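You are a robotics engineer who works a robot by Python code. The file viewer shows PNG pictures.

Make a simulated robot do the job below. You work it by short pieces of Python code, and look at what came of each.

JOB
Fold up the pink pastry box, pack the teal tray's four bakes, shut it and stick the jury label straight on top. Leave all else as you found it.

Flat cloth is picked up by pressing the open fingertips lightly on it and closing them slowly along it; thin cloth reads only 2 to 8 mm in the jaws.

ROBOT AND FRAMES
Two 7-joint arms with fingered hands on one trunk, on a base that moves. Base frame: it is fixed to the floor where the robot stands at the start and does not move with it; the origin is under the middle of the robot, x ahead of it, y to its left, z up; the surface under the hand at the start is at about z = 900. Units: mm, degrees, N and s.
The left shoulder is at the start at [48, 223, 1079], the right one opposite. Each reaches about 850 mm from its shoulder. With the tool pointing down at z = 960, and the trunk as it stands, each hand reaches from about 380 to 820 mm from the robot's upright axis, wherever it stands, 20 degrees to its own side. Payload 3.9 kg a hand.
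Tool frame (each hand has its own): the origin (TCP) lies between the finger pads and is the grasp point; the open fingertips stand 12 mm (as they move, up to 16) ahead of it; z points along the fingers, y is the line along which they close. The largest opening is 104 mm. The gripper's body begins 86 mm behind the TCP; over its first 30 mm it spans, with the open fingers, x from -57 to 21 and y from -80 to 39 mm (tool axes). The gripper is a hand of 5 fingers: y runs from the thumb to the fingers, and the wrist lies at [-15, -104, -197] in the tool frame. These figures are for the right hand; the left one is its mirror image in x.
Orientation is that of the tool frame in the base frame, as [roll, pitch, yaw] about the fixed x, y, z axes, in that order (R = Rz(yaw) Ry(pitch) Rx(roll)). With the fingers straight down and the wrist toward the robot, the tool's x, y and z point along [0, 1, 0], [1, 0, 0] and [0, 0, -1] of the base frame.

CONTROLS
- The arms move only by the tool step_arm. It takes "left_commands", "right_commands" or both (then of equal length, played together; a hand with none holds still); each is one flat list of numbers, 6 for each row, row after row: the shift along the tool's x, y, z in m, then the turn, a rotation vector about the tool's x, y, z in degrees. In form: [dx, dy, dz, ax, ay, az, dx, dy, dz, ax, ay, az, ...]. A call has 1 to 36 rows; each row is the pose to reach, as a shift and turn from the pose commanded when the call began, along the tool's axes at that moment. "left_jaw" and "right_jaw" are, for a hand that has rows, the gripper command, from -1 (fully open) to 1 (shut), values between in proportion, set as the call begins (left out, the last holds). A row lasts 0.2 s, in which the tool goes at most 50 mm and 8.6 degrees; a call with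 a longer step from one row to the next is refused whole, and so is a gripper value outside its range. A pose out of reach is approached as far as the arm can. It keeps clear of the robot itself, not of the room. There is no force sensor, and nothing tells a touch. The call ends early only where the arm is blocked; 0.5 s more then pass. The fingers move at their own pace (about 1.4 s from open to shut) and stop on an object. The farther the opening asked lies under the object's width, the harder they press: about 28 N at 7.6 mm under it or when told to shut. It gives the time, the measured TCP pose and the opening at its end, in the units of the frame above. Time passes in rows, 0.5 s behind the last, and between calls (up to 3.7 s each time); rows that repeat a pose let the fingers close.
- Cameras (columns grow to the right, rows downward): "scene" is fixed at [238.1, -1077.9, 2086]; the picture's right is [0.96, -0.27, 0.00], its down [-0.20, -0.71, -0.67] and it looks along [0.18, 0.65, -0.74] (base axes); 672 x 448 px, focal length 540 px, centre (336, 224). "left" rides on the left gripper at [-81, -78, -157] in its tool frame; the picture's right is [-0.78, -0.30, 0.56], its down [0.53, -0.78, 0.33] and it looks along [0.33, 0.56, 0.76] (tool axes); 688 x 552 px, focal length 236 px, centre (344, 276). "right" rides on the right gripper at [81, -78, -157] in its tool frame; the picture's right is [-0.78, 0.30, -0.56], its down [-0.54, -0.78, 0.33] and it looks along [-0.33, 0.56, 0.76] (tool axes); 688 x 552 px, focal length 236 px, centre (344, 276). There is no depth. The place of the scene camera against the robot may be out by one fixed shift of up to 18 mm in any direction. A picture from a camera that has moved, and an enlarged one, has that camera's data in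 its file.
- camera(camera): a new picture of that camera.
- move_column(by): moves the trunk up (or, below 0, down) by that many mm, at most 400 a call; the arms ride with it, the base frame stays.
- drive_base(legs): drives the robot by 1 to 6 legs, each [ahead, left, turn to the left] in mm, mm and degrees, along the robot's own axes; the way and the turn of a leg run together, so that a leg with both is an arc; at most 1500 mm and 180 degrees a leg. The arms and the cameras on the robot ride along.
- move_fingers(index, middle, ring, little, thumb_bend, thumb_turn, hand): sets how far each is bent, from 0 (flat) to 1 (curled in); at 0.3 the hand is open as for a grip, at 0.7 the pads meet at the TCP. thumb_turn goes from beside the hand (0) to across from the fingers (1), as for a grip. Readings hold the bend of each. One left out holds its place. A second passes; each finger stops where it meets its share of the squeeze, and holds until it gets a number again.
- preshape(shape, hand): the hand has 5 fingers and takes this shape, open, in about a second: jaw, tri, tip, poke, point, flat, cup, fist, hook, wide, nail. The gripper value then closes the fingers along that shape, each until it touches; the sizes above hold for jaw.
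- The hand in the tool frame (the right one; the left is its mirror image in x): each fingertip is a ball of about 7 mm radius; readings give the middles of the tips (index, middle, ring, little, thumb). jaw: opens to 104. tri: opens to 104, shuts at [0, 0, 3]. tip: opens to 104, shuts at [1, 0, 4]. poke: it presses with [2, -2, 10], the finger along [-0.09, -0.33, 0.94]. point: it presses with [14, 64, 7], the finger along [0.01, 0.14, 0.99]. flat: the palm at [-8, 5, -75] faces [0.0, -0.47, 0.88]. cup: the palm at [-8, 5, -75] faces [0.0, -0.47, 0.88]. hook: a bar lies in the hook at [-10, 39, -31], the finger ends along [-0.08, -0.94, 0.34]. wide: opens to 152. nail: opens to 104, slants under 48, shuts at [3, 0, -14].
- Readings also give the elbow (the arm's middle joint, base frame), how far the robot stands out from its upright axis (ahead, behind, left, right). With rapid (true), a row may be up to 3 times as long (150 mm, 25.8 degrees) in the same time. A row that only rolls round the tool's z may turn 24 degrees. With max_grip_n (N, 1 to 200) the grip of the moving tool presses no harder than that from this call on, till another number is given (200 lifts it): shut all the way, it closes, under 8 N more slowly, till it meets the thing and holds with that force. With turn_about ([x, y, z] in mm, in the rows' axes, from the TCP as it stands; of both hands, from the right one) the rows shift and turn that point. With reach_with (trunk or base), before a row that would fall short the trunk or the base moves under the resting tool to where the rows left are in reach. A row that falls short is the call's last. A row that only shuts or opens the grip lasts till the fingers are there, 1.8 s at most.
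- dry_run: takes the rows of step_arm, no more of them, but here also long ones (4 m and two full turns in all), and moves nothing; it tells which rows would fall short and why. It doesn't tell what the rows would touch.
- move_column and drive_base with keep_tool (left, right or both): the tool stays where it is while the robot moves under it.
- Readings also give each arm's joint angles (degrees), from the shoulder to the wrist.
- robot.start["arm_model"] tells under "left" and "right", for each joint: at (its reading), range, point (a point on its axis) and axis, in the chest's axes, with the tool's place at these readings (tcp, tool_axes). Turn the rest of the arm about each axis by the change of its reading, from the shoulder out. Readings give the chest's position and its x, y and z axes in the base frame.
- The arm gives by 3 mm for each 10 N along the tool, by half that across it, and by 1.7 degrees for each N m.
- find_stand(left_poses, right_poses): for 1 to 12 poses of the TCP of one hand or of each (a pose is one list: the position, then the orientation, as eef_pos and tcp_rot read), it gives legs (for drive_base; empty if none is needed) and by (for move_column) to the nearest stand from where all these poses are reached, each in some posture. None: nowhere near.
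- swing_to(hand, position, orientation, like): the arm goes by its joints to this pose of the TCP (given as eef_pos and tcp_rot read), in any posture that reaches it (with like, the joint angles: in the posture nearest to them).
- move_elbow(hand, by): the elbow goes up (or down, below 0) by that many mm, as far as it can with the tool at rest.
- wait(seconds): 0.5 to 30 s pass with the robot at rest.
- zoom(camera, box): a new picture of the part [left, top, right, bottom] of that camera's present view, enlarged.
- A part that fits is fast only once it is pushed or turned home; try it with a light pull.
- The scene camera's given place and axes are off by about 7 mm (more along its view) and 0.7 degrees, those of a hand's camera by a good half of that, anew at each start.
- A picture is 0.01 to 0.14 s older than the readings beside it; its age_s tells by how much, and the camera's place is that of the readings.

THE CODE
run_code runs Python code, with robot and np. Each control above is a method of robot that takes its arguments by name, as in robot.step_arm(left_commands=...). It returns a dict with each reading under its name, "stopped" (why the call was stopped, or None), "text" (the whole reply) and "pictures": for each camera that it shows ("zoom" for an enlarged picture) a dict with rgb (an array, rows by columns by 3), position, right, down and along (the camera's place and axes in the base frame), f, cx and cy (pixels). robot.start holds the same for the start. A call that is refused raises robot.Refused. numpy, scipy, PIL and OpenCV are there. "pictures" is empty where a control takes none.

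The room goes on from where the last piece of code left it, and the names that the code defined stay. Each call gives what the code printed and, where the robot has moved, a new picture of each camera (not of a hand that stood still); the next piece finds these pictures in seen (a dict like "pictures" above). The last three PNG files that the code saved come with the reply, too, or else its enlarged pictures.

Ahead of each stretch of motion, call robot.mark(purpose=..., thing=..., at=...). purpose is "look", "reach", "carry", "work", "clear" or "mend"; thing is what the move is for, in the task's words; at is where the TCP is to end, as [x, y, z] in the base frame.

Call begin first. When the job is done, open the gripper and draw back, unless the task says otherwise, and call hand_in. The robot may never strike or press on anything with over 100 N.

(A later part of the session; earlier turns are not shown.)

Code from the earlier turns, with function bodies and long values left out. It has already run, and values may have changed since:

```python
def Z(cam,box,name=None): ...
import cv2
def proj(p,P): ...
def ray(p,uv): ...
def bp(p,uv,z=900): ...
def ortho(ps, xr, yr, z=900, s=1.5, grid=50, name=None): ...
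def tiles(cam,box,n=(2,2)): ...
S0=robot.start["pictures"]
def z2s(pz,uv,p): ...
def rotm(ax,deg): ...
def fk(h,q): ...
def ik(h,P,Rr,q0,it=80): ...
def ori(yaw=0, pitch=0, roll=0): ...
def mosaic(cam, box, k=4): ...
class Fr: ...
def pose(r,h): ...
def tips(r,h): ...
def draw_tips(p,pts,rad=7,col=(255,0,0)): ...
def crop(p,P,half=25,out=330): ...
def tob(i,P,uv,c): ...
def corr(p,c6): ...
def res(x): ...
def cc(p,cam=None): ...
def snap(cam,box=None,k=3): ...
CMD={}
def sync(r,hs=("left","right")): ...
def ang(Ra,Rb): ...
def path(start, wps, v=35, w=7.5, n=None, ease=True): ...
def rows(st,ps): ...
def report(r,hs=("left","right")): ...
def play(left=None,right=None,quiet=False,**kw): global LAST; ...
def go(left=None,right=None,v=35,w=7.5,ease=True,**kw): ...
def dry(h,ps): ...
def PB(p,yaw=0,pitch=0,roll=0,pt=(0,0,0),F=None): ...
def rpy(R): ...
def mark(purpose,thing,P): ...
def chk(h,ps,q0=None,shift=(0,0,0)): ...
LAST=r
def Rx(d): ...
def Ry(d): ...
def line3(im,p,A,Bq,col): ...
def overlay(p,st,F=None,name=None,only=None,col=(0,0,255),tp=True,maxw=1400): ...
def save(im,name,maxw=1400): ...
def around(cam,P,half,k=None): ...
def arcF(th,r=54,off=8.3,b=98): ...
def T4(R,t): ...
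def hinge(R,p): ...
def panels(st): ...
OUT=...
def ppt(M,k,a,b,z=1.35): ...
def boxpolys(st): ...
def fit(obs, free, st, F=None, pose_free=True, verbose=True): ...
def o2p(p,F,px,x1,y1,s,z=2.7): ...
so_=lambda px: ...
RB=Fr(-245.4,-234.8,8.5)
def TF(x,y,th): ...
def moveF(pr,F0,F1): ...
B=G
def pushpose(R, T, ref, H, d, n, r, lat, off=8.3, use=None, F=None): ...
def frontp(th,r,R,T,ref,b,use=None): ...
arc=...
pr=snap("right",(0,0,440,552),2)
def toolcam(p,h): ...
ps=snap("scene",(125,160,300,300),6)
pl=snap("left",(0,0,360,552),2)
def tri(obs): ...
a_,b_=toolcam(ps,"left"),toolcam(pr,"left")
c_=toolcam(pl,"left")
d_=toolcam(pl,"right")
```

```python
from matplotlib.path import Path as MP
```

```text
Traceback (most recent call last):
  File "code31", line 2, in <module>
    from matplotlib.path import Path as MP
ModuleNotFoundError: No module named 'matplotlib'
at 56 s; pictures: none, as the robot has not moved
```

```python
from scipy.optimize import brentq
MCP=np.array([[-8,27,-72],[11,31,-74],[30,28,-74],[47,20,-76.]]); LK=[(43,24,15),(45,25,15),(43,24,15),(34,20,14)]
FN=["index","middle","ring","little","thumb"]
def handsph(h,T):
    T=np.array(T,float).copy(); sg=1 if h=="left" else -1; T[:,0]*=sg; S=[]
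    def cap(n,A,Bq,r0,r1,step=5):
        k=max(2,int(np.linalg.norm(np.array(A)-Bq)/step)+1)
        for t in np.linspace(0,1,k): S.append((n,*(np.array(A)*(1-t)+np.array(Bq)*t),r0*(1-t)+r1*t))
    for i in range(4):
        l=LK[i]; v=T[i]-MCP[i]; D=min(np.linalg.norm(v),sum(l)-.01)
        ch=lambda p: np.cumsum([[0,0]]+[[l[j]*np.cos(a),l[j]*np.sin(a)] for j,a in enumerate((0,p,1.7*p))],0)
        p=brentq(lambda p:np.linalg.norm(ch(p)[-1])-max(D,30),0,2.1); c=ch(p); e=c[-1]/np.linalg.norm(c[-1]); c=c@np.array([e,[-e[1],e[0]]]).T*np.linalg.norm(v)/np.linalg.norm(c[-1])
        u=v/np.linalg.norm(v); w=np.cross([1,0,0],u); w/=np.linalg.norm(w)
        J=[MCP[i]+x*u+y*w for x,y in c]
        cap(FN[i]+"1",J[0],J[1],9.5,9.5);cap(FN[i]+"2",J[1],J[2],8.5,8);cap(FN[i]+"3",J[2],J[3],7.5,7)
        cap("palm",MCP[i]+[0,-6,-3],[MCP[i][0]*.6,-45,-112],13,17,8)
    A=np.array([-4,-29,-90.]); v=T[4]-A; D=np.linalg.norm(v); u=v/D; bl=np.sqrt(max(101**2-D**2,25))/2.6
    w=np.array([-0.3,-1,0.]) if T[4][0]>-20 else np.array([-1,-.3,0.]); w=w-u*(w@u); w/=np.linalg.norm(w)
    J1=A+v*.44+w*bl*.8; J2=A+v*.79+w*bl*.7
    cap("thumb1",A,J1,15,12);cap("thumb2",J1,J2,10,9.5);cap("thumb3",J2,T[4],8.5,7.5)
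    cap("wrist",[12,-66,-140],[15,-104,-197],34,44,12); S.append(("wrist",15,-104,-197,56))
    S.append(("cam",-85,-84,-166,24)); cap("cam",[-85,-84,-166],[-20,-95,-175],9,9,10)
    N=[s[0] for s in S]; A=np.array([s[1:] for s in S]); A[:,0]*=sg; return np.array(N),A[:,:3],A[:,3]
def polydist(Q,poly):
    poly=np.array(poly,float); d=np.full(len(Q),1e9); ins=np.zeros(len(Q),bool)
    for i in range(len(poly)):
        A,Bq=poly[i],poly[(i+1)%len(poly)]; e=Bq-A; t=np.clip((Q[:,:2]-A)@e/(e@e),0,1); d=np.minimum(d,np.linalg.norm(Q[:,:2]-A-t[:,None]*e,axis=1))
        if A[1]!=Bq[1]: ins^=((A[1]>Q[:,1])!=(Bq[1]>Q[:,1]))&(Q[:,0]<A[0]+(Q[:,1]-A[1])*e[0]/e[1])
    return np.hypot(np.where(ins,0,d),Q[:,2])-1.35
TRAY=Fr(355,290,4.5)
def clear(h,pr,T,st,F=None,lim=6,other=None,pr_=True):
    F=F or B; N,C,r=handsph(h,T); W=C@pr[1].T+pr[0]; Q=F.l(W); o=[]
    for k,M in panels(st).items():
        q=(Q-M[:3,3])@M[:3,:3]; d=polydist(q,OUT[k])-r; i=d.argmin()
        if d[i]<lim: o.append((round(d[i],1),str(N[i]),k+("+" if q[i,2]>0 else "-")))
    q=RB.l(W); d=np.hypot(np.maximum(0,445-q[:,0]),np.maximum(q[:,2],0))-r; i=d.argmin()
    if d[i]<lim: o.append((round(d[i],1),str(N[i]),"table"))
    q=TRAY.l(W); d=np.linalg.norm(np.maximum(0,np.abs(q)-[160,125,35]),axis=1)-r; i=d.argmin()
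    if d[i]<lim+5: o.append((round(d[i],1),str(N[i]),"tray"))
    if other:
        N2,C2,r2=handsph("left" if h=="right" else "right",other[1]); W2=C2@other[0][1].T+other[0][0]
        d=np.linalg.norm(W[:,None]-W2[None],axis=2)-r[:,None]-r2[None]; i,j=np.unravel_index(d.argmin(),d.shape)
        if d[i,j]<lim+20: o.append((round(d[i,j],1),str(N[i]),"other "+str(N2[j])))
    o=sorted((float(a),b,c) for a,b,c in o)
    if pr_: print("  ","; ".join("%s/%s %.0f"%(b,c,a) for a,b,c in o))
    return o
def drawhand(im,p,h,pr=None,T=None):
    pr=pr or pose(LAST,h); N,C,r=handsph(h,T if T is not None else LAST[h+"_fingertips"]); uv,z=proj(p,C@pr[1].T+pr[0]); m=np.zeros(im.shape[:2],np.uint8)
    for (u,v),zz,rr in zip(uv,z,r):
        if zz>rr+10 and abs(u)<1e4 and abs(v)<1e4: cv2.circle(m,(int(u),int(v)),int(rr*p["f"]/zz),255,-1)
    cs,_=cv2.findContours(m,cv2.RETR_LIST,cv2.CHAIN_APPROX_NONE); cv2.drawContours(im,cs,-1,(255,255,0),1); return im
save(drawhand(drawhand(ps["rgb"].copy(),ps,"left"),ps,"right"),"a.png"); save(drawhand(pl["rgb"].copy(),pl,"right"),"b.png"); save(drawhand(pr["rgb"].copy(),pr,"left"),"c.png")
```

```text
at 56 s; pictures: a.png, b.png, c.png
```

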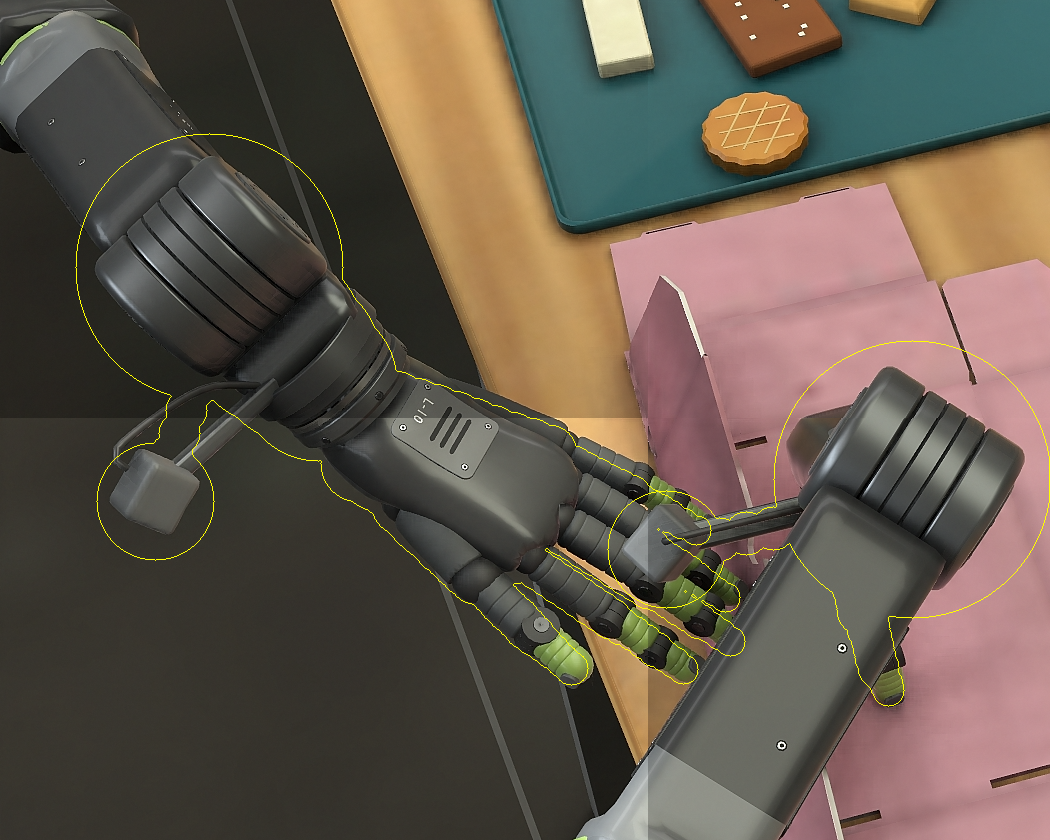

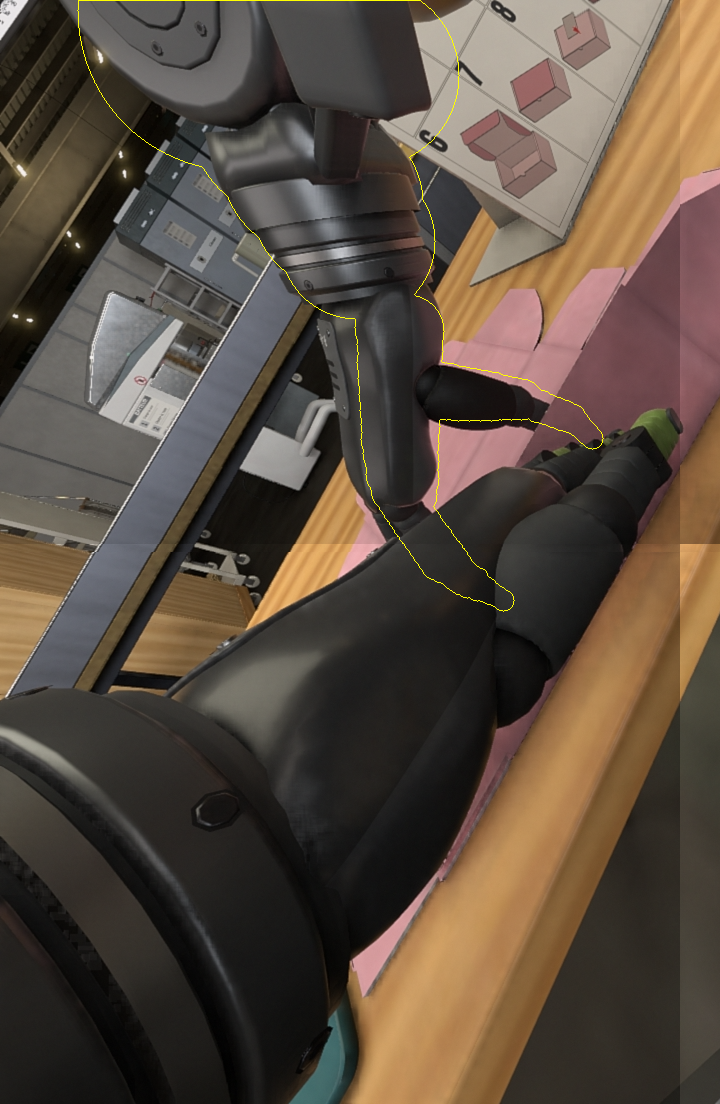

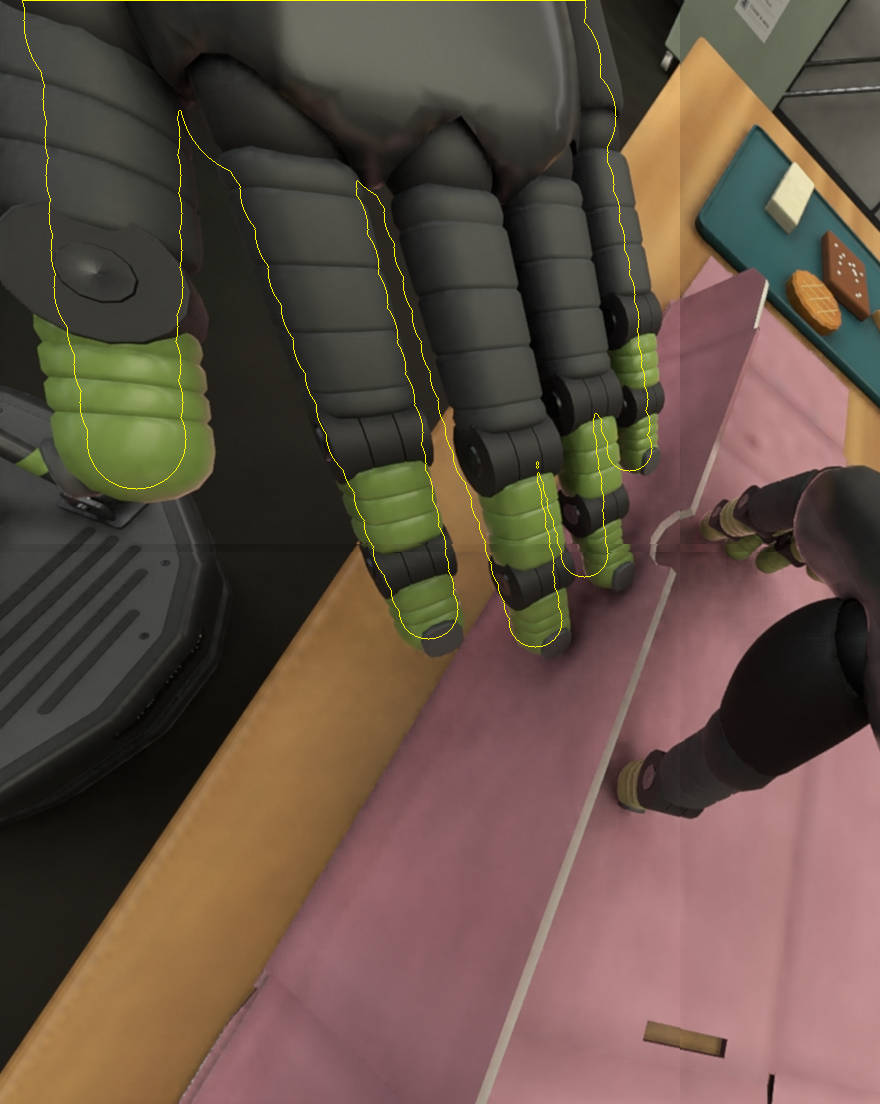

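```python
import inspect
_hs=handsph
def handsph(h,T):
    N,C,r=_hs(h,T); C=C.copy(); r=r.copy()
    m=N=="palm"; t=np.clip((-C[m,2]-75)/37,0,1); C[m,1]+=6*t; C[m,2]-=9*t; r[m]+=1+4*t
    r[N=="thumb3"]+=1; r[N=="thumb2"]+=1
    return N,C,r
G=TF(545,-10,14); FT=np.array(LAST["left_fingertips"]); FT[2]=[33,98,-23]
def touch(h,pr,T,st,n,keys,F,gap=0):
    # slide the pose along -n (box frame) until the hand touches one of the panels
    N,C,r=handsph(h,T); M=panels(st); n=np.array(n,float); Q0=F.l(C@pr[1].T+pr[0]); s=70.
    for it in range(60):
        Q=Q0+n*s; d=min((polydist((Q-M[k][:3,3])@M[k][:3,:3],OUT[k])-r).min() for k in keys)-gap
        if d<0.1 or s<-60: break
        s-=d
    return (pr[0]+F.R@n*s,pr[1])
def backp(th,r,b,yaw,pitch,roll,ref=4,F=None,lid=0):
    F=F or G; t=np.radians(th); d=np.array([np.cos(t),0,np.sin(t)]); n=np.array([np.sin(t),0,-np.cos(t)])
    pr=PB(np.array([79,b,1.35])+r*d,yaw,pitch,roll,pt=FT[ref],F=F); st={"f":90,"b":th,"lid":lid}
    return touch("left",pr,FT,st,n,["b","lid","wL","ebL"],F),st
for a in [(18,100,150,-68,18,0),(30,100,135,-72,24,0),(45,95,118,-78,28,0),(60,90,105,-82,28,0),(80,85,100,-86,25,0),(100,85,98,-88,22,0),(124,85,98,-88,20,0)]:
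    pr_,st=backp(*a); print(a,G.l(FT@pr_[1].T+pr_[0])[[4,0,1]].round().ravel()); clear("left",pr_,FT,st,G,lim=8); chk("left",[pr_])
for tau in (10,13):
    st={"f":90,"tilt":tau,"dz":79*np.sin(np.radians(tau)),"b":-3}
    for p_ in [(240,150,10),(240,125,10)]:
        pr_=PB(p_,-68,18,0,pt=FT[1],F=G); print(tau,p_,G.l(FT@pr_[1].T+pr_[0])[[4,0,1]].round().ravel()); clear("left",pr_,FT,st,G,lim=12); chk("left",[pr_])
```

```text
(18, 100, 150, -68, 18, 0) [177. 150.  22. 220. 121.  10. 245. 117.  13.]
   thumb3/wL- 0; palm/tray 3; index3/table 3
 ok 6 [ 73  16 -26   8  87 -64 -86] elbow [-269.  256.  194.] wrist [  6. 357. 116.]
(30, 100, 135, -72, 24, 0) [172. 135.  41. 213. 103.  33. 237.  97.  37.]
   thumb2/wL- 0; wrist/tray 7
 X  0 [ 75  14 -20   2  88 -67 -95] elbow [-262.  246.  209.] wrist [  8. 348. 116.]
(45, 95, 118, -78, 28, 0) [153. 118.  61. 191.  81.  57. 214.  73.  61.]
   thumb2/wL- -0; thumb3/lid- 2
 X  1 [ 75  13 -19   3  90 -72 -97] elbow [-260.  242.  208.] wrist [ 13. 338. 120.]
(60, 90, 105, -82, 28, 0) [133. 105.  74. 167.  65.  70. 190.  56.  74.]
   thumb3/lid- -0; thumb3/wL- 1
 ok 5 [ 74  12 -20   7  89 -75 -94] elbow [-261.  240.  204.] wrist [ 20. 328. 132.]
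(80, 85, 100, -86, 25, 0) [103. 100.  83. 136.  58.  76. 157.  47.  81.]
   thumb3/lid- 0; thumb3/wL- 2; thumb3/b- 6
 ok 32 [ 65  19 -29  34  95 -76 -80] elbow [-288.  269.  157.] wrist [ 11. 313. 152.]
(100, 85, 98, -88, 22, 0) [ 74.  98.  87. 105.  56.  77. 126.  43.  81.]
   thumb3/lid- -0; thumb3/wL- 3; thumb3/b- 6
 ok 41 [ 61  24 -35  49  97 -74 -71] elbow [-309.  294.  141.] wrist [ -7. 299. 166.]
(124, 85, 98, -88, 20, 0) [40. 98. 77. 70. 56. 66. 92. 44. 70.]
   thumb3/lid- -0; thumb3/wL- 3; thumb3/b- 6
 ok 45 [ 56  30 -39  63  98 -70 -63] elbow [-336.  320.  125.] wrist [-38. 285. 164.]
10 (240, 150, 10) [173. 183.  20. 215. 154.   7. 240. 150.  10.]
   thumb1/tray -15; index3/table 0
 ok 16 [ 68  21 -26  18  88 -66 -83] elbow [-288.  282.  171.] wrist [-10. 386. 113.]
10 (240, 125, 10) [173. 158.  20. 215. 129.   7. 240. 125.  10.]
   palm/tray -2; index3/table 0; middle1/wL- 7
 ok 18 [ 67  19 -27  20  87 -64 -80] elbow [-286.  273.  167.] wrist [ -1. 363. 113.]
13 (240, 150, 10) [173. 183.  20. 215. 154.   7. 240. 150.  10.]
   thumb1/tray -15; index3/table 0
 ok 16 [ 68  21 -26  18  88 -66 -83] elbow [-288.  282.  171.] wrist [-10. 386. 113.]
13 (240, 125, 10) [173. 158.  20. 215. 129.   7. 240. 125.  10.]
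   palm/tray -2; index3/table 0
 ok 18 [ 67  19 -27  20  87 -64 -80] elbow [-286.  273.  167.] wrist [ -1. 363. 113.]
at 56 s; pictures: none, as the robot has not moved
```

```python
pt_=snap("scene",(195,85,370,205),6)
ortho(RB.cam(pt_),(470,1050),(270,640),z=20,s=2.2,name="a.png")
TR_L0=cc(S0["left"],"left"); ortho(RB.cam(TR_L0),(470,1050),(270,640),z=20,s=2.2,name="b.png")
```

```text
at 60 s; pictures: a.png, b.png
```

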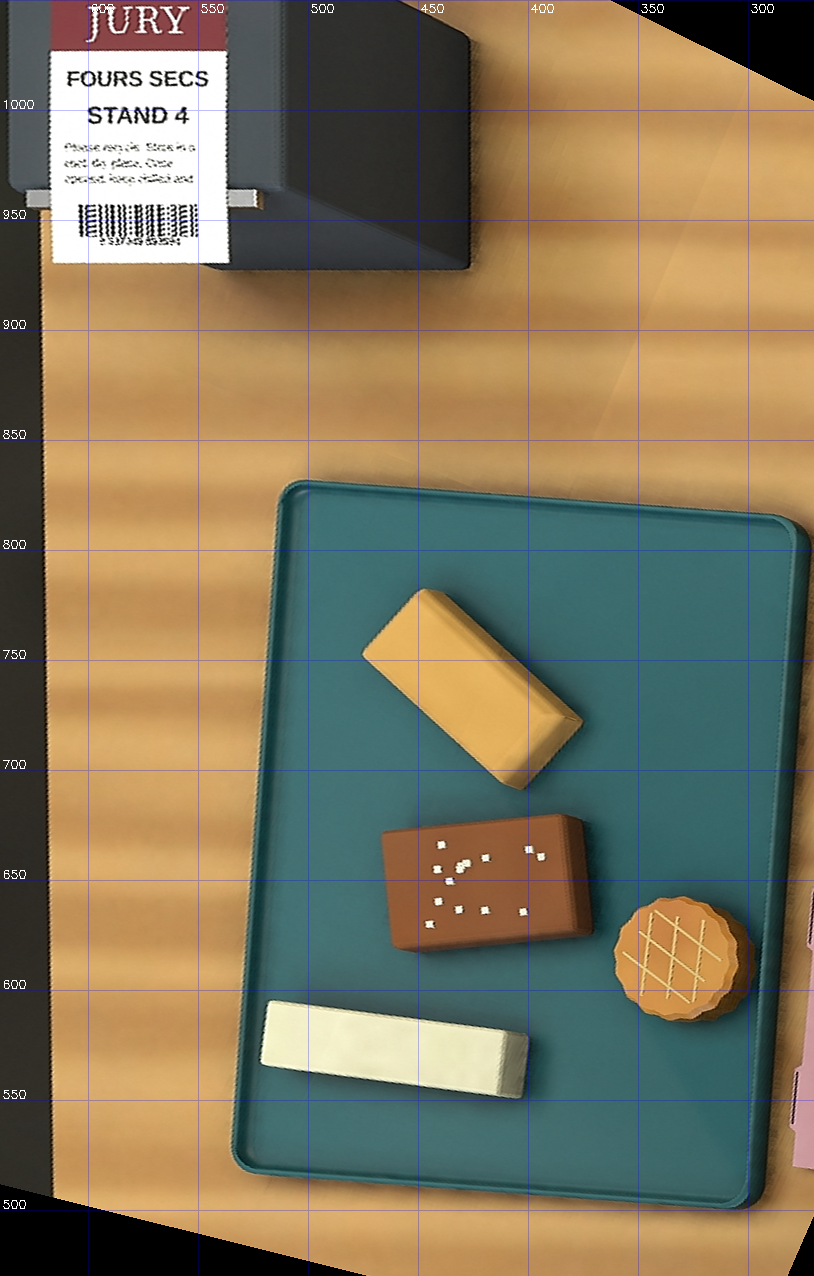

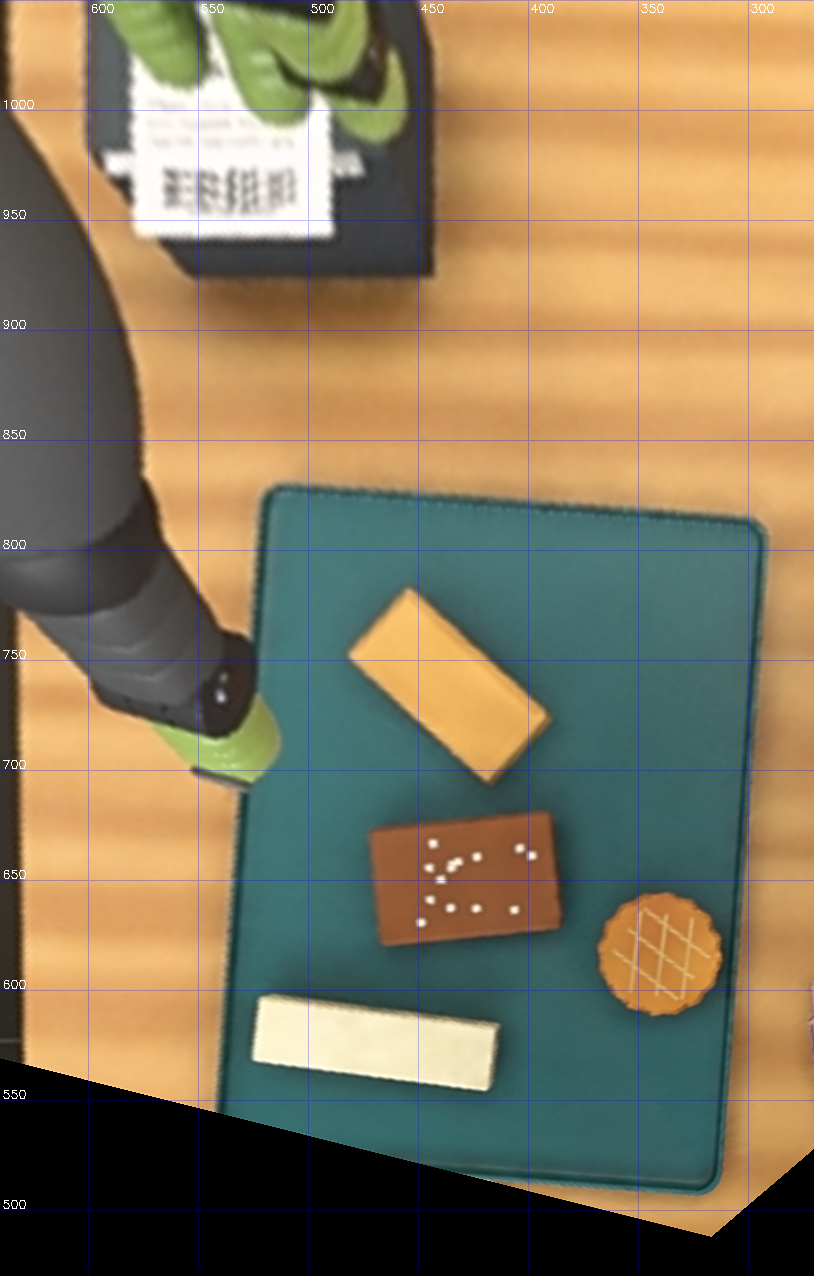

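```python
TRAY=TF(668,418,-3.7)
def clear(h,pr,T,st,F=None,lim=6,other=None,pr_=True):
    F=F or B; N,C,r=handsph(h,T); W=C@pr[1].T+pr[0]; Q=F.l(W); o=[]
    for k,M in panels(st).items():
        q=(Q-M[:3,3])@M[:3,:3]; d=polydist(q,OUT[k])-r; i=d.argmin()
        if d[i]<lim: o.append((round(d[i],1),str(N[i]),k+("+" if q[i,2]>0 else "-")))
    q=RB.l(W); d=np.hypot(np.maximum(0,445-q[:,0]),np.maximum(q[:,2],0))-r; i=d.argmin()
    if d[i]<lim: o.append((round(d[i],1),str(N[i]),"table"))
    q=TRAY.l(W); d=np.linalg.norm(np.maximum(0,np.abs(q)-[158,117,20]),axis=1)-r; i=d.argmin()
    if d[i]<lim+8: o.append((round(d[i],1),str(N[i]),"tray"))
    q=CARD.l(W); d=np.linalg.norm(np.c_[np.maximum(0,np.maximum(q[:,2]*.33-q[:,0],q[:,0]-180))*.95,np.maximum(0,q[:,1]),np.maximum(0,q[:,2]-290)],axis=1)-r; i=d.argmin()
    if d[i]<lim+25: o.append((round(d[i],1),str(N[i]),"card"))
    if other:
        N2,C2,r2=handsph("left" if h=="right" else "right",other[1]); W2=C2@other[0][1].T+other[0][0]
        d=np.linalg.norm(W[:,None]-W2[None],axis=2)-r[:,None]-r2[None]; i,j=np.unravel_index(d.argmin(),d.shape)
        if d[i,j]<lim+20: o.append((round(d[i,j],1),str(N[i]),"other "+str(N2[j])))
    o=sorted((float(a),b,c) for a,b,c in o)
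    if pr_: print("  ","; ".join("%s/%s %.0f"%(b,c,a) for a,b,c in o))
    return o
pn=snap("scene"); c0=bp(pn,(350+69/3,190+347/3),903); c1=bp(pn,(350+404/3,190+750/3),903); print(c0,c1,RB.l(c0))
CARD=Fr(c0[0],c0[1],np.degrees(np.arctan2(c1[0]-c0[0],c0[1]-c1[1])))
G=TF(535,-40,20)
JT=np.array(robot.start["right_fingertips"]); JS=np.array([[6,7,4],[-11,7,4],[-27,8,0],[-42,10,-12],[0,-9,3.]])
Rhold=PB((-33,62,12),0,F=G)
for a in [(18,100,150,-68,14,0),(30,100,135,-72,20,0),(45,95,118,-78,25,0),(60,90,105,-82,25,0),(80,85,100,-86,25,0),(100,85,98,-88,22,0),(124,85,98,-88,20,0)]:
    pr_,st=backp(*a); print(a,G.l(FT@pr_[1].T+pr_[0])[[4,0,1]].round().ravel()); clear("left",pr_,FT,st,G,lim=8,other=(Rhold,JT)); chk("left",[pr_])
clear("right",Rhold,JT,{"f":90,"b":124,"lid":4},G,lim=25)
for tau in (10,):
    st={"f":90,"tilt":tau,"dz":79*np.sin(np.radians(tau)),"b":-3}
    for p_ in [(225,200,30),(240,150,14),(240,125,14)]:
        pr_=PB(p_,-68,14,0,pt=FT[1],F=G); print(tau,p_,G.l(FT@pr_[1].T+pr_[0])[[4,0,1]].round().ravel()); clear("left",pr_,FT,st,G,lim=12); chk("left",[pr_])
for pit in (15,38):
    pr_=PB((-79,62,20),0,pit,F=G); chk("right",[pr_]); print(RB.l(pr_[0]+pr_[1]@[-15,-104,-197]))
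    clear("right",pr_,JS,{"f":90-pit*.5},G)
```

```text
[ 545.9 -351.8  903. ] [ 673.4 -749.4  903. ] [ 765.3 -232.7    3. ]
(18, 100, 150, -68, 14, 0) [177. 150.  22. 220. 122.   7. 245. 118.   9.]
   index3/table -0; thumb3/wL- 0
 ok 53 [ 57  31 -43  55  87 -54 -49] elbow [-339.  328.  130.] wrist [-36. 322. 129.]
(30, 100, 135, -72, 20, 0) [172. 135.  40. 213. 103.  29. 237.  97.  32.]
   thumb2/wL- 0
 ok 49 [ 56  28 -35  51  90 -56 -58] elbow [-332.  311.  121.] wrist [-29. 320. 126.]
(45, 95, 118, -78, 25, 0) [154. 118.  61. 191.  81.  54. 215.  73.  58.]
   thumb2/wL- -0; thumb3/lid- 2
 ok 47 [ 55  24 -30  50  92 -61 -65] elbow [-325.  295.  116.] wrist [-23. 312. 129.]
(60, 90, 105, -82, 25, 0) [133. 105.  74. 167.  66.  67. 190.  56.  72.]
   thumb3/lid- 0; thumb3/wL- 0
 ok 47 [ 56  24 -32  53  93 -63 -64] elbow [-324.  296.  118.] wrist [-22. 296. 143.]
(80, 85, 100, -86, 25, 0) [103. 100.  83. 136.  58.  76. 157.  47.  81.]
   thumb3/lid- -0; thumb3/wL- 2; thumb3/b- 6
 ok 49 [ 55  26 -33  60  94 -64 -62] elbow [-332.  303.  114.] wrist [-32. 284. 152.]
(100, 85, 98, -88, 22, 0) [ 74.  98.  87. 105.  56.  77. 126.  43.  81.]
   thumb3/lid- -0; thumb3/wL- 3; thumb3/b- 6
 ok 52 [ 54  30 -39  68  95 -63 -56] elbow [-342.  322.  118.] wrist [-48. 267. 166.]
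(124, 85, 98, -88, 20, 0) [40. 98. 77. 70. 56. 66. 92. 44. 70.]
   thumb3/lid- -0; thumb3/wL- 3; thumb3/b- 6
 ok 56 [ 52  35 -44  79  94 -59 -49] elbow [-362.  343.  116.] wrist [-78. 250. 164.]
   thumb1/f+ -13; wrist/tuck+ -10; middle3/base+ -2; middle3/table 1; palm/lid+ 4; middle1/b+ 11
10 (225, 200, 30) [158. 232.  44. 200. 205.  28. 225. 200.  30.]
   little2/tray 19
 ok 57 [ 51  44 -39  66  93 -58 -49] elbow [-392.  382.  134.] wrist [-90. 387. 151.]
10 (240, 150, 14) [173. 182.  28. 215. 155.  12. 240. 150.  14.]
   index3/table 5; middle1/wL- 9; palm/tray 19
 ok 57 [ 55  36 -41  59  89 -56 -50] elbow [-357.  348.  130.] wrist [-54. 349. 135.]
10 (240, 125, 14) [173. 157.  28. 215. 130.  12. 240. 125.  14.]
   middle1/wL- -1; index3/table 5
 ok 56 [ 56  33 -43  58  88 -54 -48] elbow [-346.  337.  131.] wrist [-43. 326. 135.]
 ok 21 [ 54  28 -71 123  16 -82  61] elbow [-267. -412.  106.] wrist [-252. -119.  183.]
[302.4 -74.7 183.4]
   thumb3/f- -4; thumb3/base+ 6
 ok 18 [ 18  21 -49 126 -20 -59  44] elbow [-413. -393.  -14.] wrist [-299. -141.  111.]
[253.7 -92.4 111.2]
   thumb3/f- -8; thumb3/base+ 2
at 62 s; pictures: none, as the robot has not moved
```

```python
o=B.w([3,-1,0]); B=Fr(o[0],o[1],B.th)
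mid=FT[1]
Lw=[PB((-112,-30,62),-35,0,pt=mid)+(22,),PB((-105,110,125),-55,5,pt=mid),PB((190,225,105),-68,14,pt=mid,F=G)]
Rw=[PB((-1,0,40),88)+(20,),PB((-20,15,100),62,3),PB((-79,62,100),0,12)]
pl_=path(CMD["left"],Lw); pr_=[CMD["right"]]*3+path(CMD["right"],Rw)
print(len(pl_),len(pr_)); print(dry("left",pl_)); print(dry("right",pr_))
for i in range(1,max(len(pl_),len(pr_)),2):
    a=pl_[min(i,len(pl_)-1)]; b=pr_[min(i,len(pr_)-1)]
    print(i,end=""); clear("left",a,FT,{"f":90},other=(b,JT),lim=12); clear("right",b,JT,{"f":90},lim=10)
```

```text
14 18
every row is in reach
left fingertips at the last pose, as now bent (base frame): [[324.0, 82.0, 1004.0], [349.0, 91.0, 1007.0], [355.0, 115.0, 1008.0], [350.0, 146.0, 1016.0], [274.0, 87.0, 1021.0]]
right hand would fall short: row 18 (row 18: the arm would meet the other arm; short by 9.0 mm and 6.0 degrees; the last pose is in reach with the trunk moved by -50.0 mm; with reach_with the robot looks for a place from which the rows are in reach)
right fingertips at the last pose, as now bent (base frame): [[290.0, -68.0, 1009.0], [291.0, -85.0, 1008.0], [291.0, -102.0, 1012.0], [286.0, -117.0, 1030.0], [178.0, -78.0, 986.0]]
1   ring3/f- 11
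   thumb3/base+ -8; thumb3/table -5
3   
   thumb3/base+ 2; thumb3/table 4
5   
   
7   
   
9   
   
11   
   thumb3/f- 8
13   
   
15   
   
17
at 64 s; pictures: scene
```

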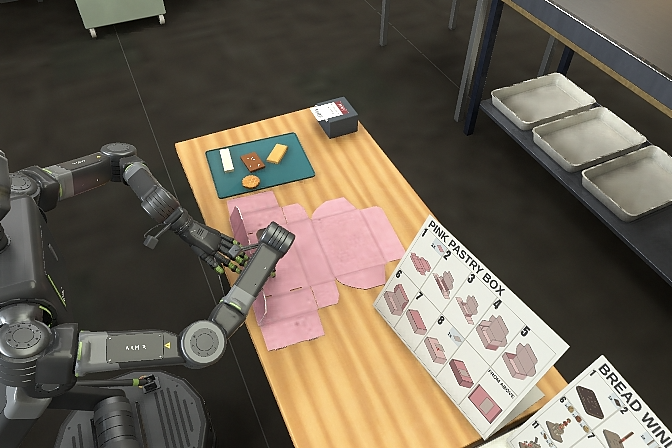

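```python
Rw=[PB((-1,0,45),88)+(22,),PB((-15,12,106),62,3),PB((-79,62,100),0,12)]
pr_=[CMD["right"]]*3+path(CMD["right"],Rw)
mark("reach","pink pastry box: front wall",Rw[-1][0])
play(left=pl_,right=pr_)
pl=snap("left",(200,0,688,552),2); overlay(pl,{"f":90},name="a.png")
pr=snap("right",(0,100,460,552),2); overlay(pr,{"f":90},name="b.png")
ps=snap("scene",(170,170,440,380),4); overlay(ps,{"f":90},name="c.png")
```

```text
t 69.7 stopped None
left B: [-32.4 283.9  59.7] err [ 2.2 -0.3  0.1] rot err [ 0.1  0.3 -0.2] w 0.0 bend [0.01, 0.0, 0.02, 0.0, 0.7, 0.0] q [ 63  60 -56  83 104 -53 -39]
right B: [-79.7  62.2  99.8] err [-0.7  0.2 -0.2] rot err [-0.1  0.1 -0.1] w 101.8 bend [0.3, 0.3, 0.3, 0.3, 0.3, 0.97] q [  74    0  -73   96   21 -106   80]
at 70 s; pictures: scene, right, left, a.png, b.png, c.png
```

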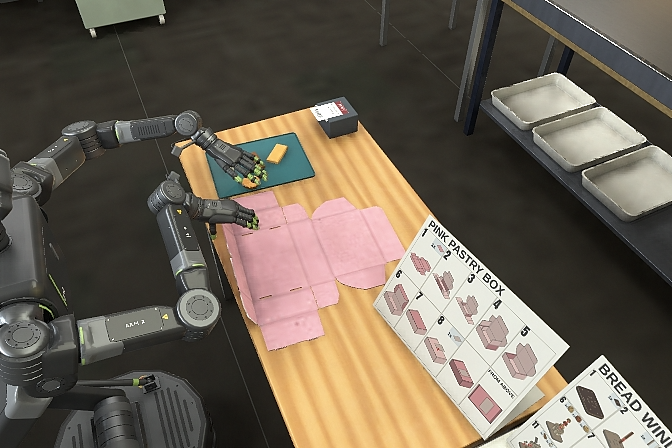

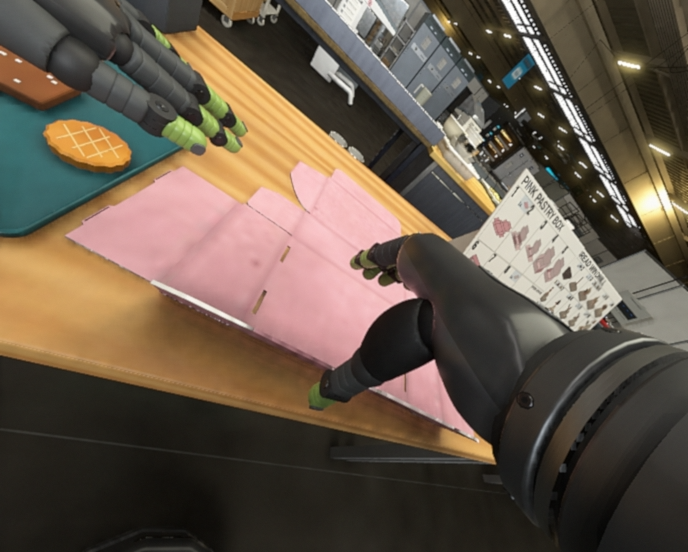

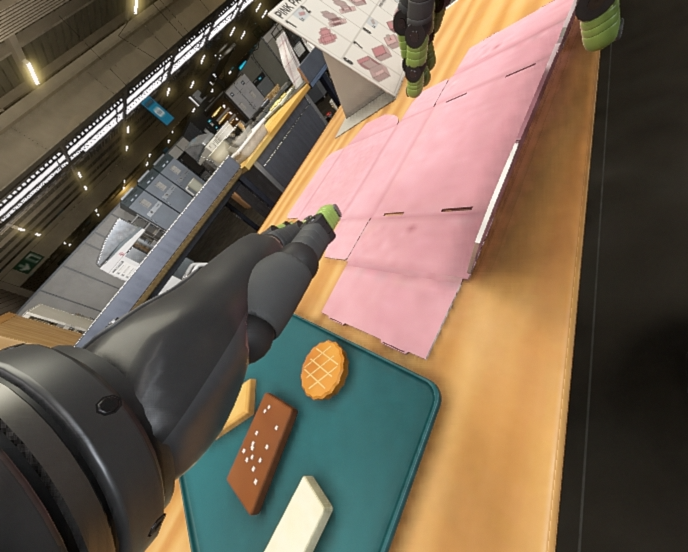

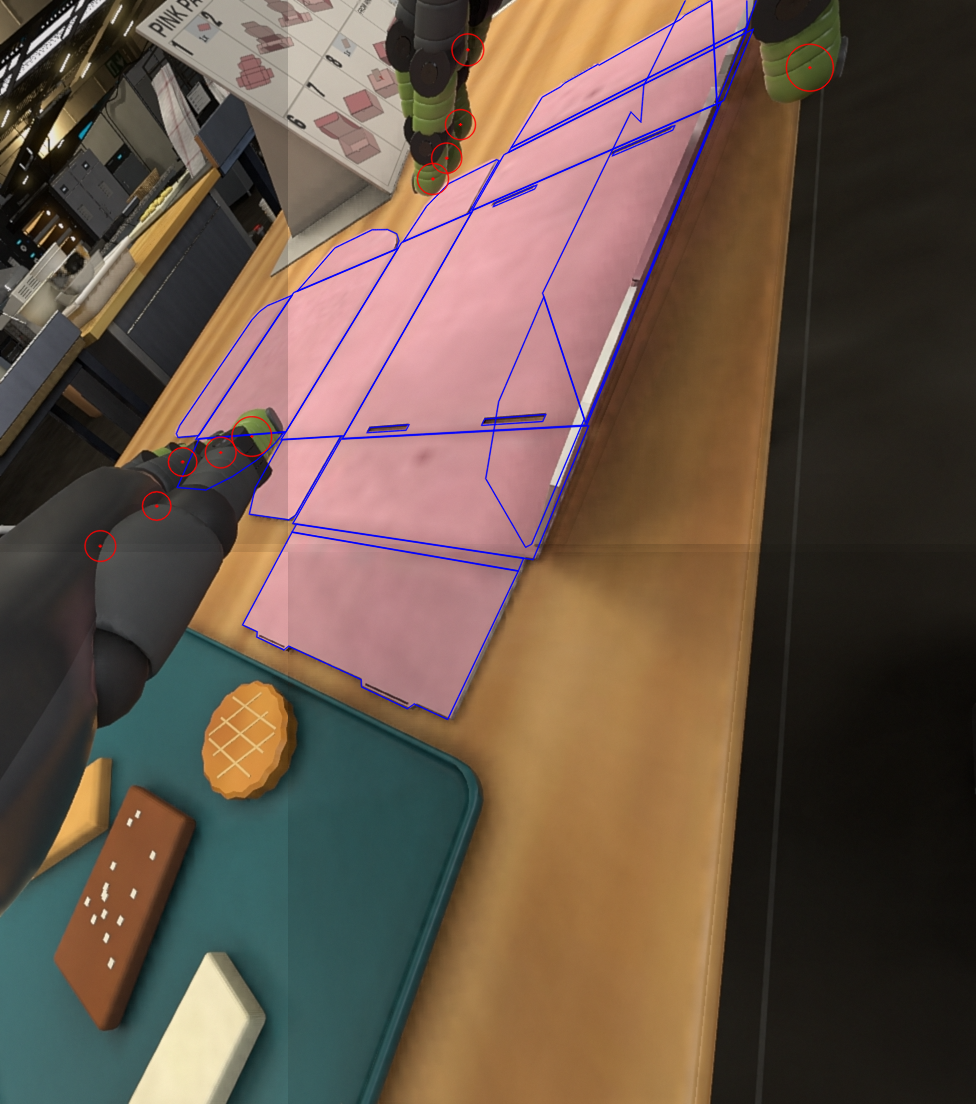

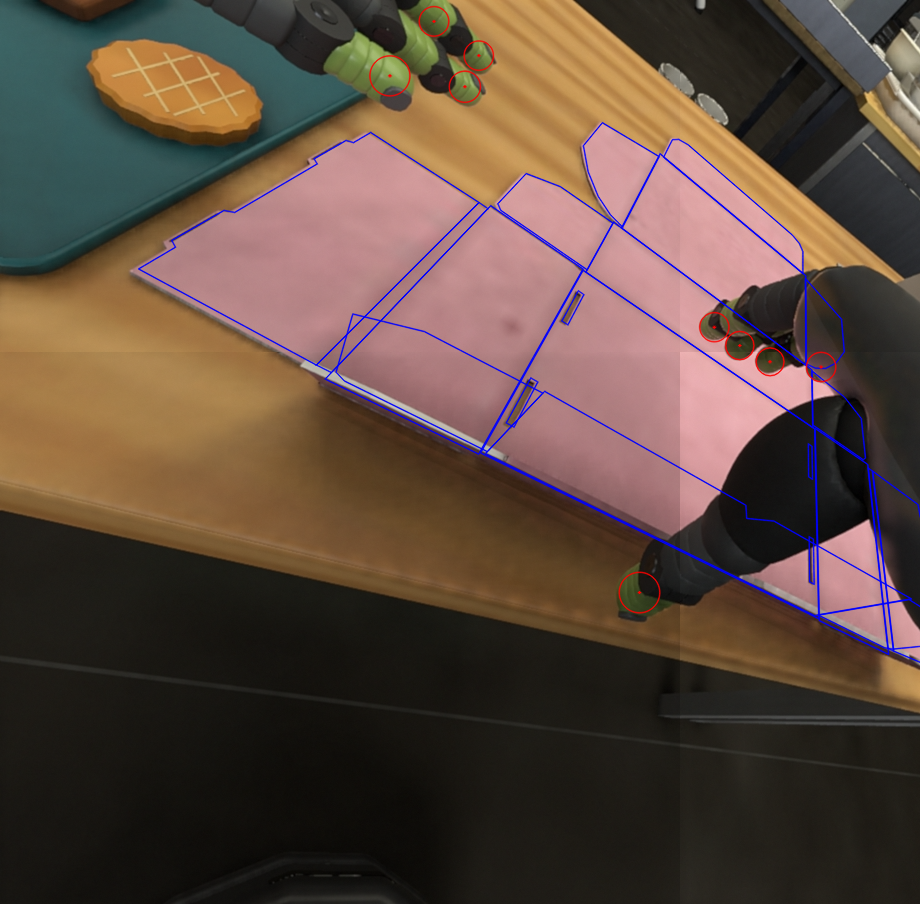

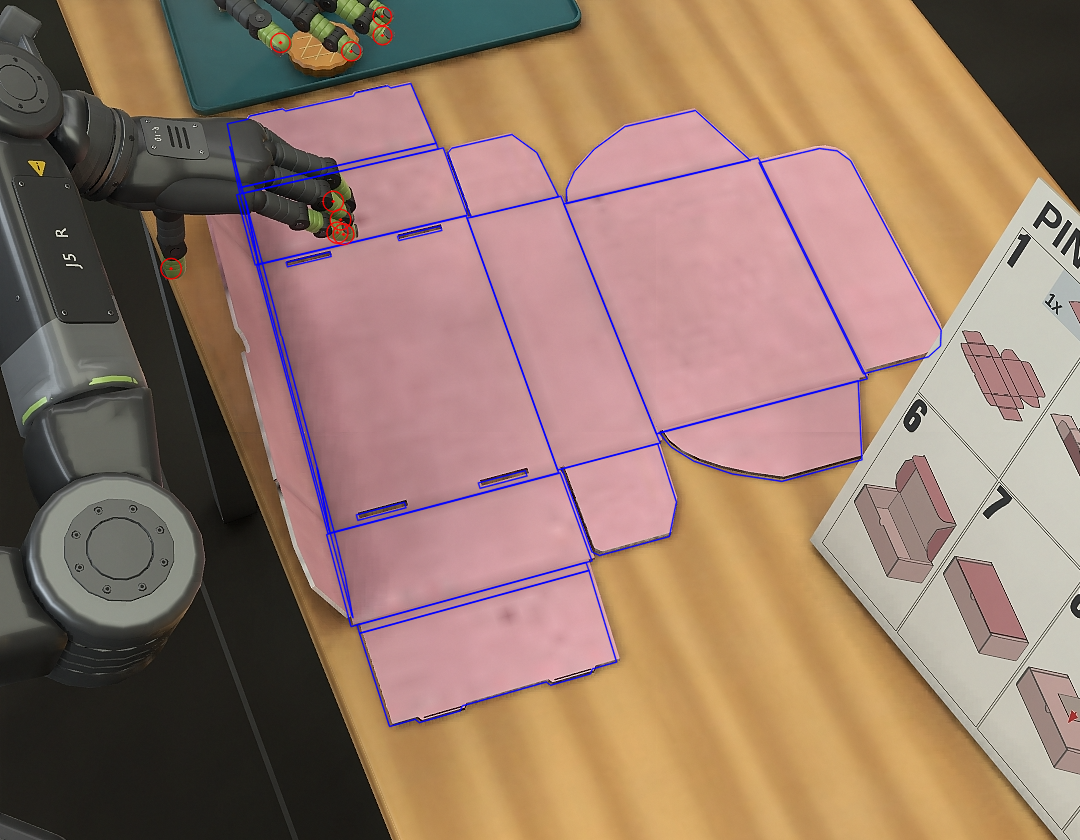

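```python
obs=[(pl,(631,284),"f",-151.7,120.6),(pl,(514,420),"base",-41.7,116.7),(pl,(388,428),"base",41.7,116.7),(pl,(644,140),"base",-41.7,-116.7),(ps,(280,480),"f",-151.7,-120.6),(ps,(239,328),"f",-151.7,9.5),(ps,(244,351),"f",-151.7,-9.5),(ps,(314,586),"f",-134,-194.6),(ps,(381,510),"base",-41.7,-116.7),(ps,(503,478),"base",41.7,-116.7),(ps,(419,232),"base",41.7,116.7),(pr,(305,362),"f",-134,194.6),(pr,(522,402),"base",-41.7,116.7)]
ST,B=fit(obs,["f"],{"f":60}); print(RB.l(B.o))
```

```text
pose [ 313.2 -133.6] 3.06 {'f': 69.1} res [-0.5 -0.6  0.2  0.4  0.2  1.3 -1.2  1.2 -1.7  0.3 -0.7  0.9 -0.4 -0.4  0.7  0.5  0.1  0.5 -0.4  0.2 -1.1  0.6  1.8 -1.5 -0.6  0.5]
[567.4  17.6   0. ]
at 70 s; pictures: none, as the robot has not moved
```

```python
th=69.1; t=np.radians(th)
def wallpt(r,b,th=69.1): t=np.radians(th); return (-79-r*np.cos(t),b,1.35+r*np.sin(t))
JH=np.array([[6,27,6],[-11,27,6.5],[-27,28,3],[-42,29,-13],[0,-28,4.]])
Rw=[PB(wallpt(80,73),0,20),PB(wallpt(27,75),0,21)+(18,)]
pr_=path(CMD["right"],Rw,v=22)
print(dry("right",pr_)); clear("right",Rw[-1],JH,ST,lim=10)
G1=TF(492,-38,20); G=TF(535,-38,20)
def tiltF(pr,tau):
    R=RB.R@Ry(-tau)@RB.R.T; c=RB.w([446,0,-1]); return (c+R@(pr[0]-c),R@pr[1])
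chk("right",[Rw[-1],moveF(Rw[-1],B,G1),tiltF(moveF(Rw[-1],B,G1),14)])
for tau in (0,14): 
    p_=tiltF(moveF(Rw[-1],B,G1),tau); print(RB.l(p_[0]),RB.l(p_[0]+p_[1]@[-15,-104,-197]),RB.l(p_[0]+p_[1]@[85,-84,-166]))
print(dry("right",pr_+path(Rw[-1],[moveF(Rw[-1],B,G1),tiltF(moveF(Rw[-1],B,G1),14)])))
```

```text
every row is in reach
right fingertips at the last pose, as now bent (base frame): [[277.0, -55.0, 945.0], [278.0, -72.0, 944.0], [277.0, -89.0, 948.0], [269.0, -104.0, 965.0], [166.0, -67.0, 903.0]]
   thumb3/table 4
 ok 13 [  64   -1  -82   95    4 -102   86] elbow [-234. -239.  132.] wrist [-257.   60.  173.]
 ok 10 [ 49  27 -75 134   2 -89  66] elbow [-287. -404.   80.] wrist [-327. -119.  173.]
 ok 10 [ 17  22 -60 134 -28 -73  44] elbow [-421. -388.  -17.] wrist [-363. -122.  116.]
[383.1   2.2  26.6] [230.6 -69.3 173.2] [224.4  34.9 151.4]
[378.3   2.2  10.5] [194.9 -69.3 115.9] [194.1  34.9  93.3]
every row is in reach
right fingertips at the last pose, as now bent (base frame): [[169.0, -146.0, 941.0], [178.0, -161.0, 941.0], [183.0, -176.0, 946.0], [179.0, -194.0, 962.0], [87.0, -202.0, 875.0]]
at 70 s; pictures: scene
```

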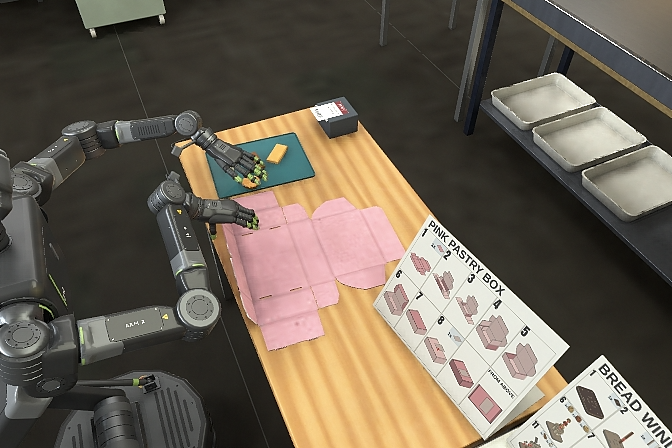

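```python
Rw=[PB(wallpt(80,73),0,16),PB(wallpt(27,75),0,17)+(14,)]
mark("reach","pink pastry box: front wall",Rw[-1][0])
go(right=Rw,v=18,right_jaw=0.23,quiet=True)
play(right=[CMD["right"]],right_jaw=1.0)
print(LAST["right_fingertips"])
PIN=CMD["right"]; B0=B
if LAST["right_width"]<6:
    Gm=TF(528,-22,7)
    mark("work","pink pastry box",moveF(PIN,B,G1)[0])
    go(right=[moveF(PIN,B,Gm),moveF(PIN,B,G1)],v=12,w=2.8)
    B=G1
    ps=snap("scene",(150,170,420,380),4); overlay(ps,ST,name="a.png")
    pl=snap("left",(200,0,688,552),2); overlay(pl,ST,name="b.png")
```

```text
t 74.0 stopped None
left B: [-30.2 283.5  59.9] err [ 2.  -0.1  0.3] rot err [ 0.1  0.4 -0.3] w 0.0 bend [0.01, 0.0, 0.02, 0.0, 0.7, 0.0] q [ 63  60 -56  83 104 -53 -39]
right B: [-88.4  73.7  26.1] err [ 0.3 -1.3 -0.5] rot err [-0.   0.3  0.2] w 0.4 bend [0.71, 0.71, 0.71, 0.72, 0.68, 1.0] q [  70    0  -85   95   14 -100   90]
[[7.2, 3.5, 3.6], [-11.1, 4.3, 3.2], [-27.0, 4.4, 0.8], [-42.3, 2.5, -11.2], [0.2, -9.4, 1.7]]
t 77.3 stopped None
left B: [-30.4 283.4  59.9] err [ 1.8 -0.2  0.3] rot err [ 0.1  0.3 -0.2] w 0.0 bend [0.01, 0.0, 0.02, 0.0, 0.7, 0.0] q [ 62  60 -56  82 104 -53 -39]
right B: [-181.7  -34.    27.6] err [ 0.3 -1.2  1. ] rot err [-0.   0.1 -0.1] w 0.0 bend [0.7, 0.71, 0.72, 0.72, 0.68, 1.0] q [ 69  28 -91 133  14 -88  82]
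at 77 s; pictures: scene, right, a.png, b.png
```

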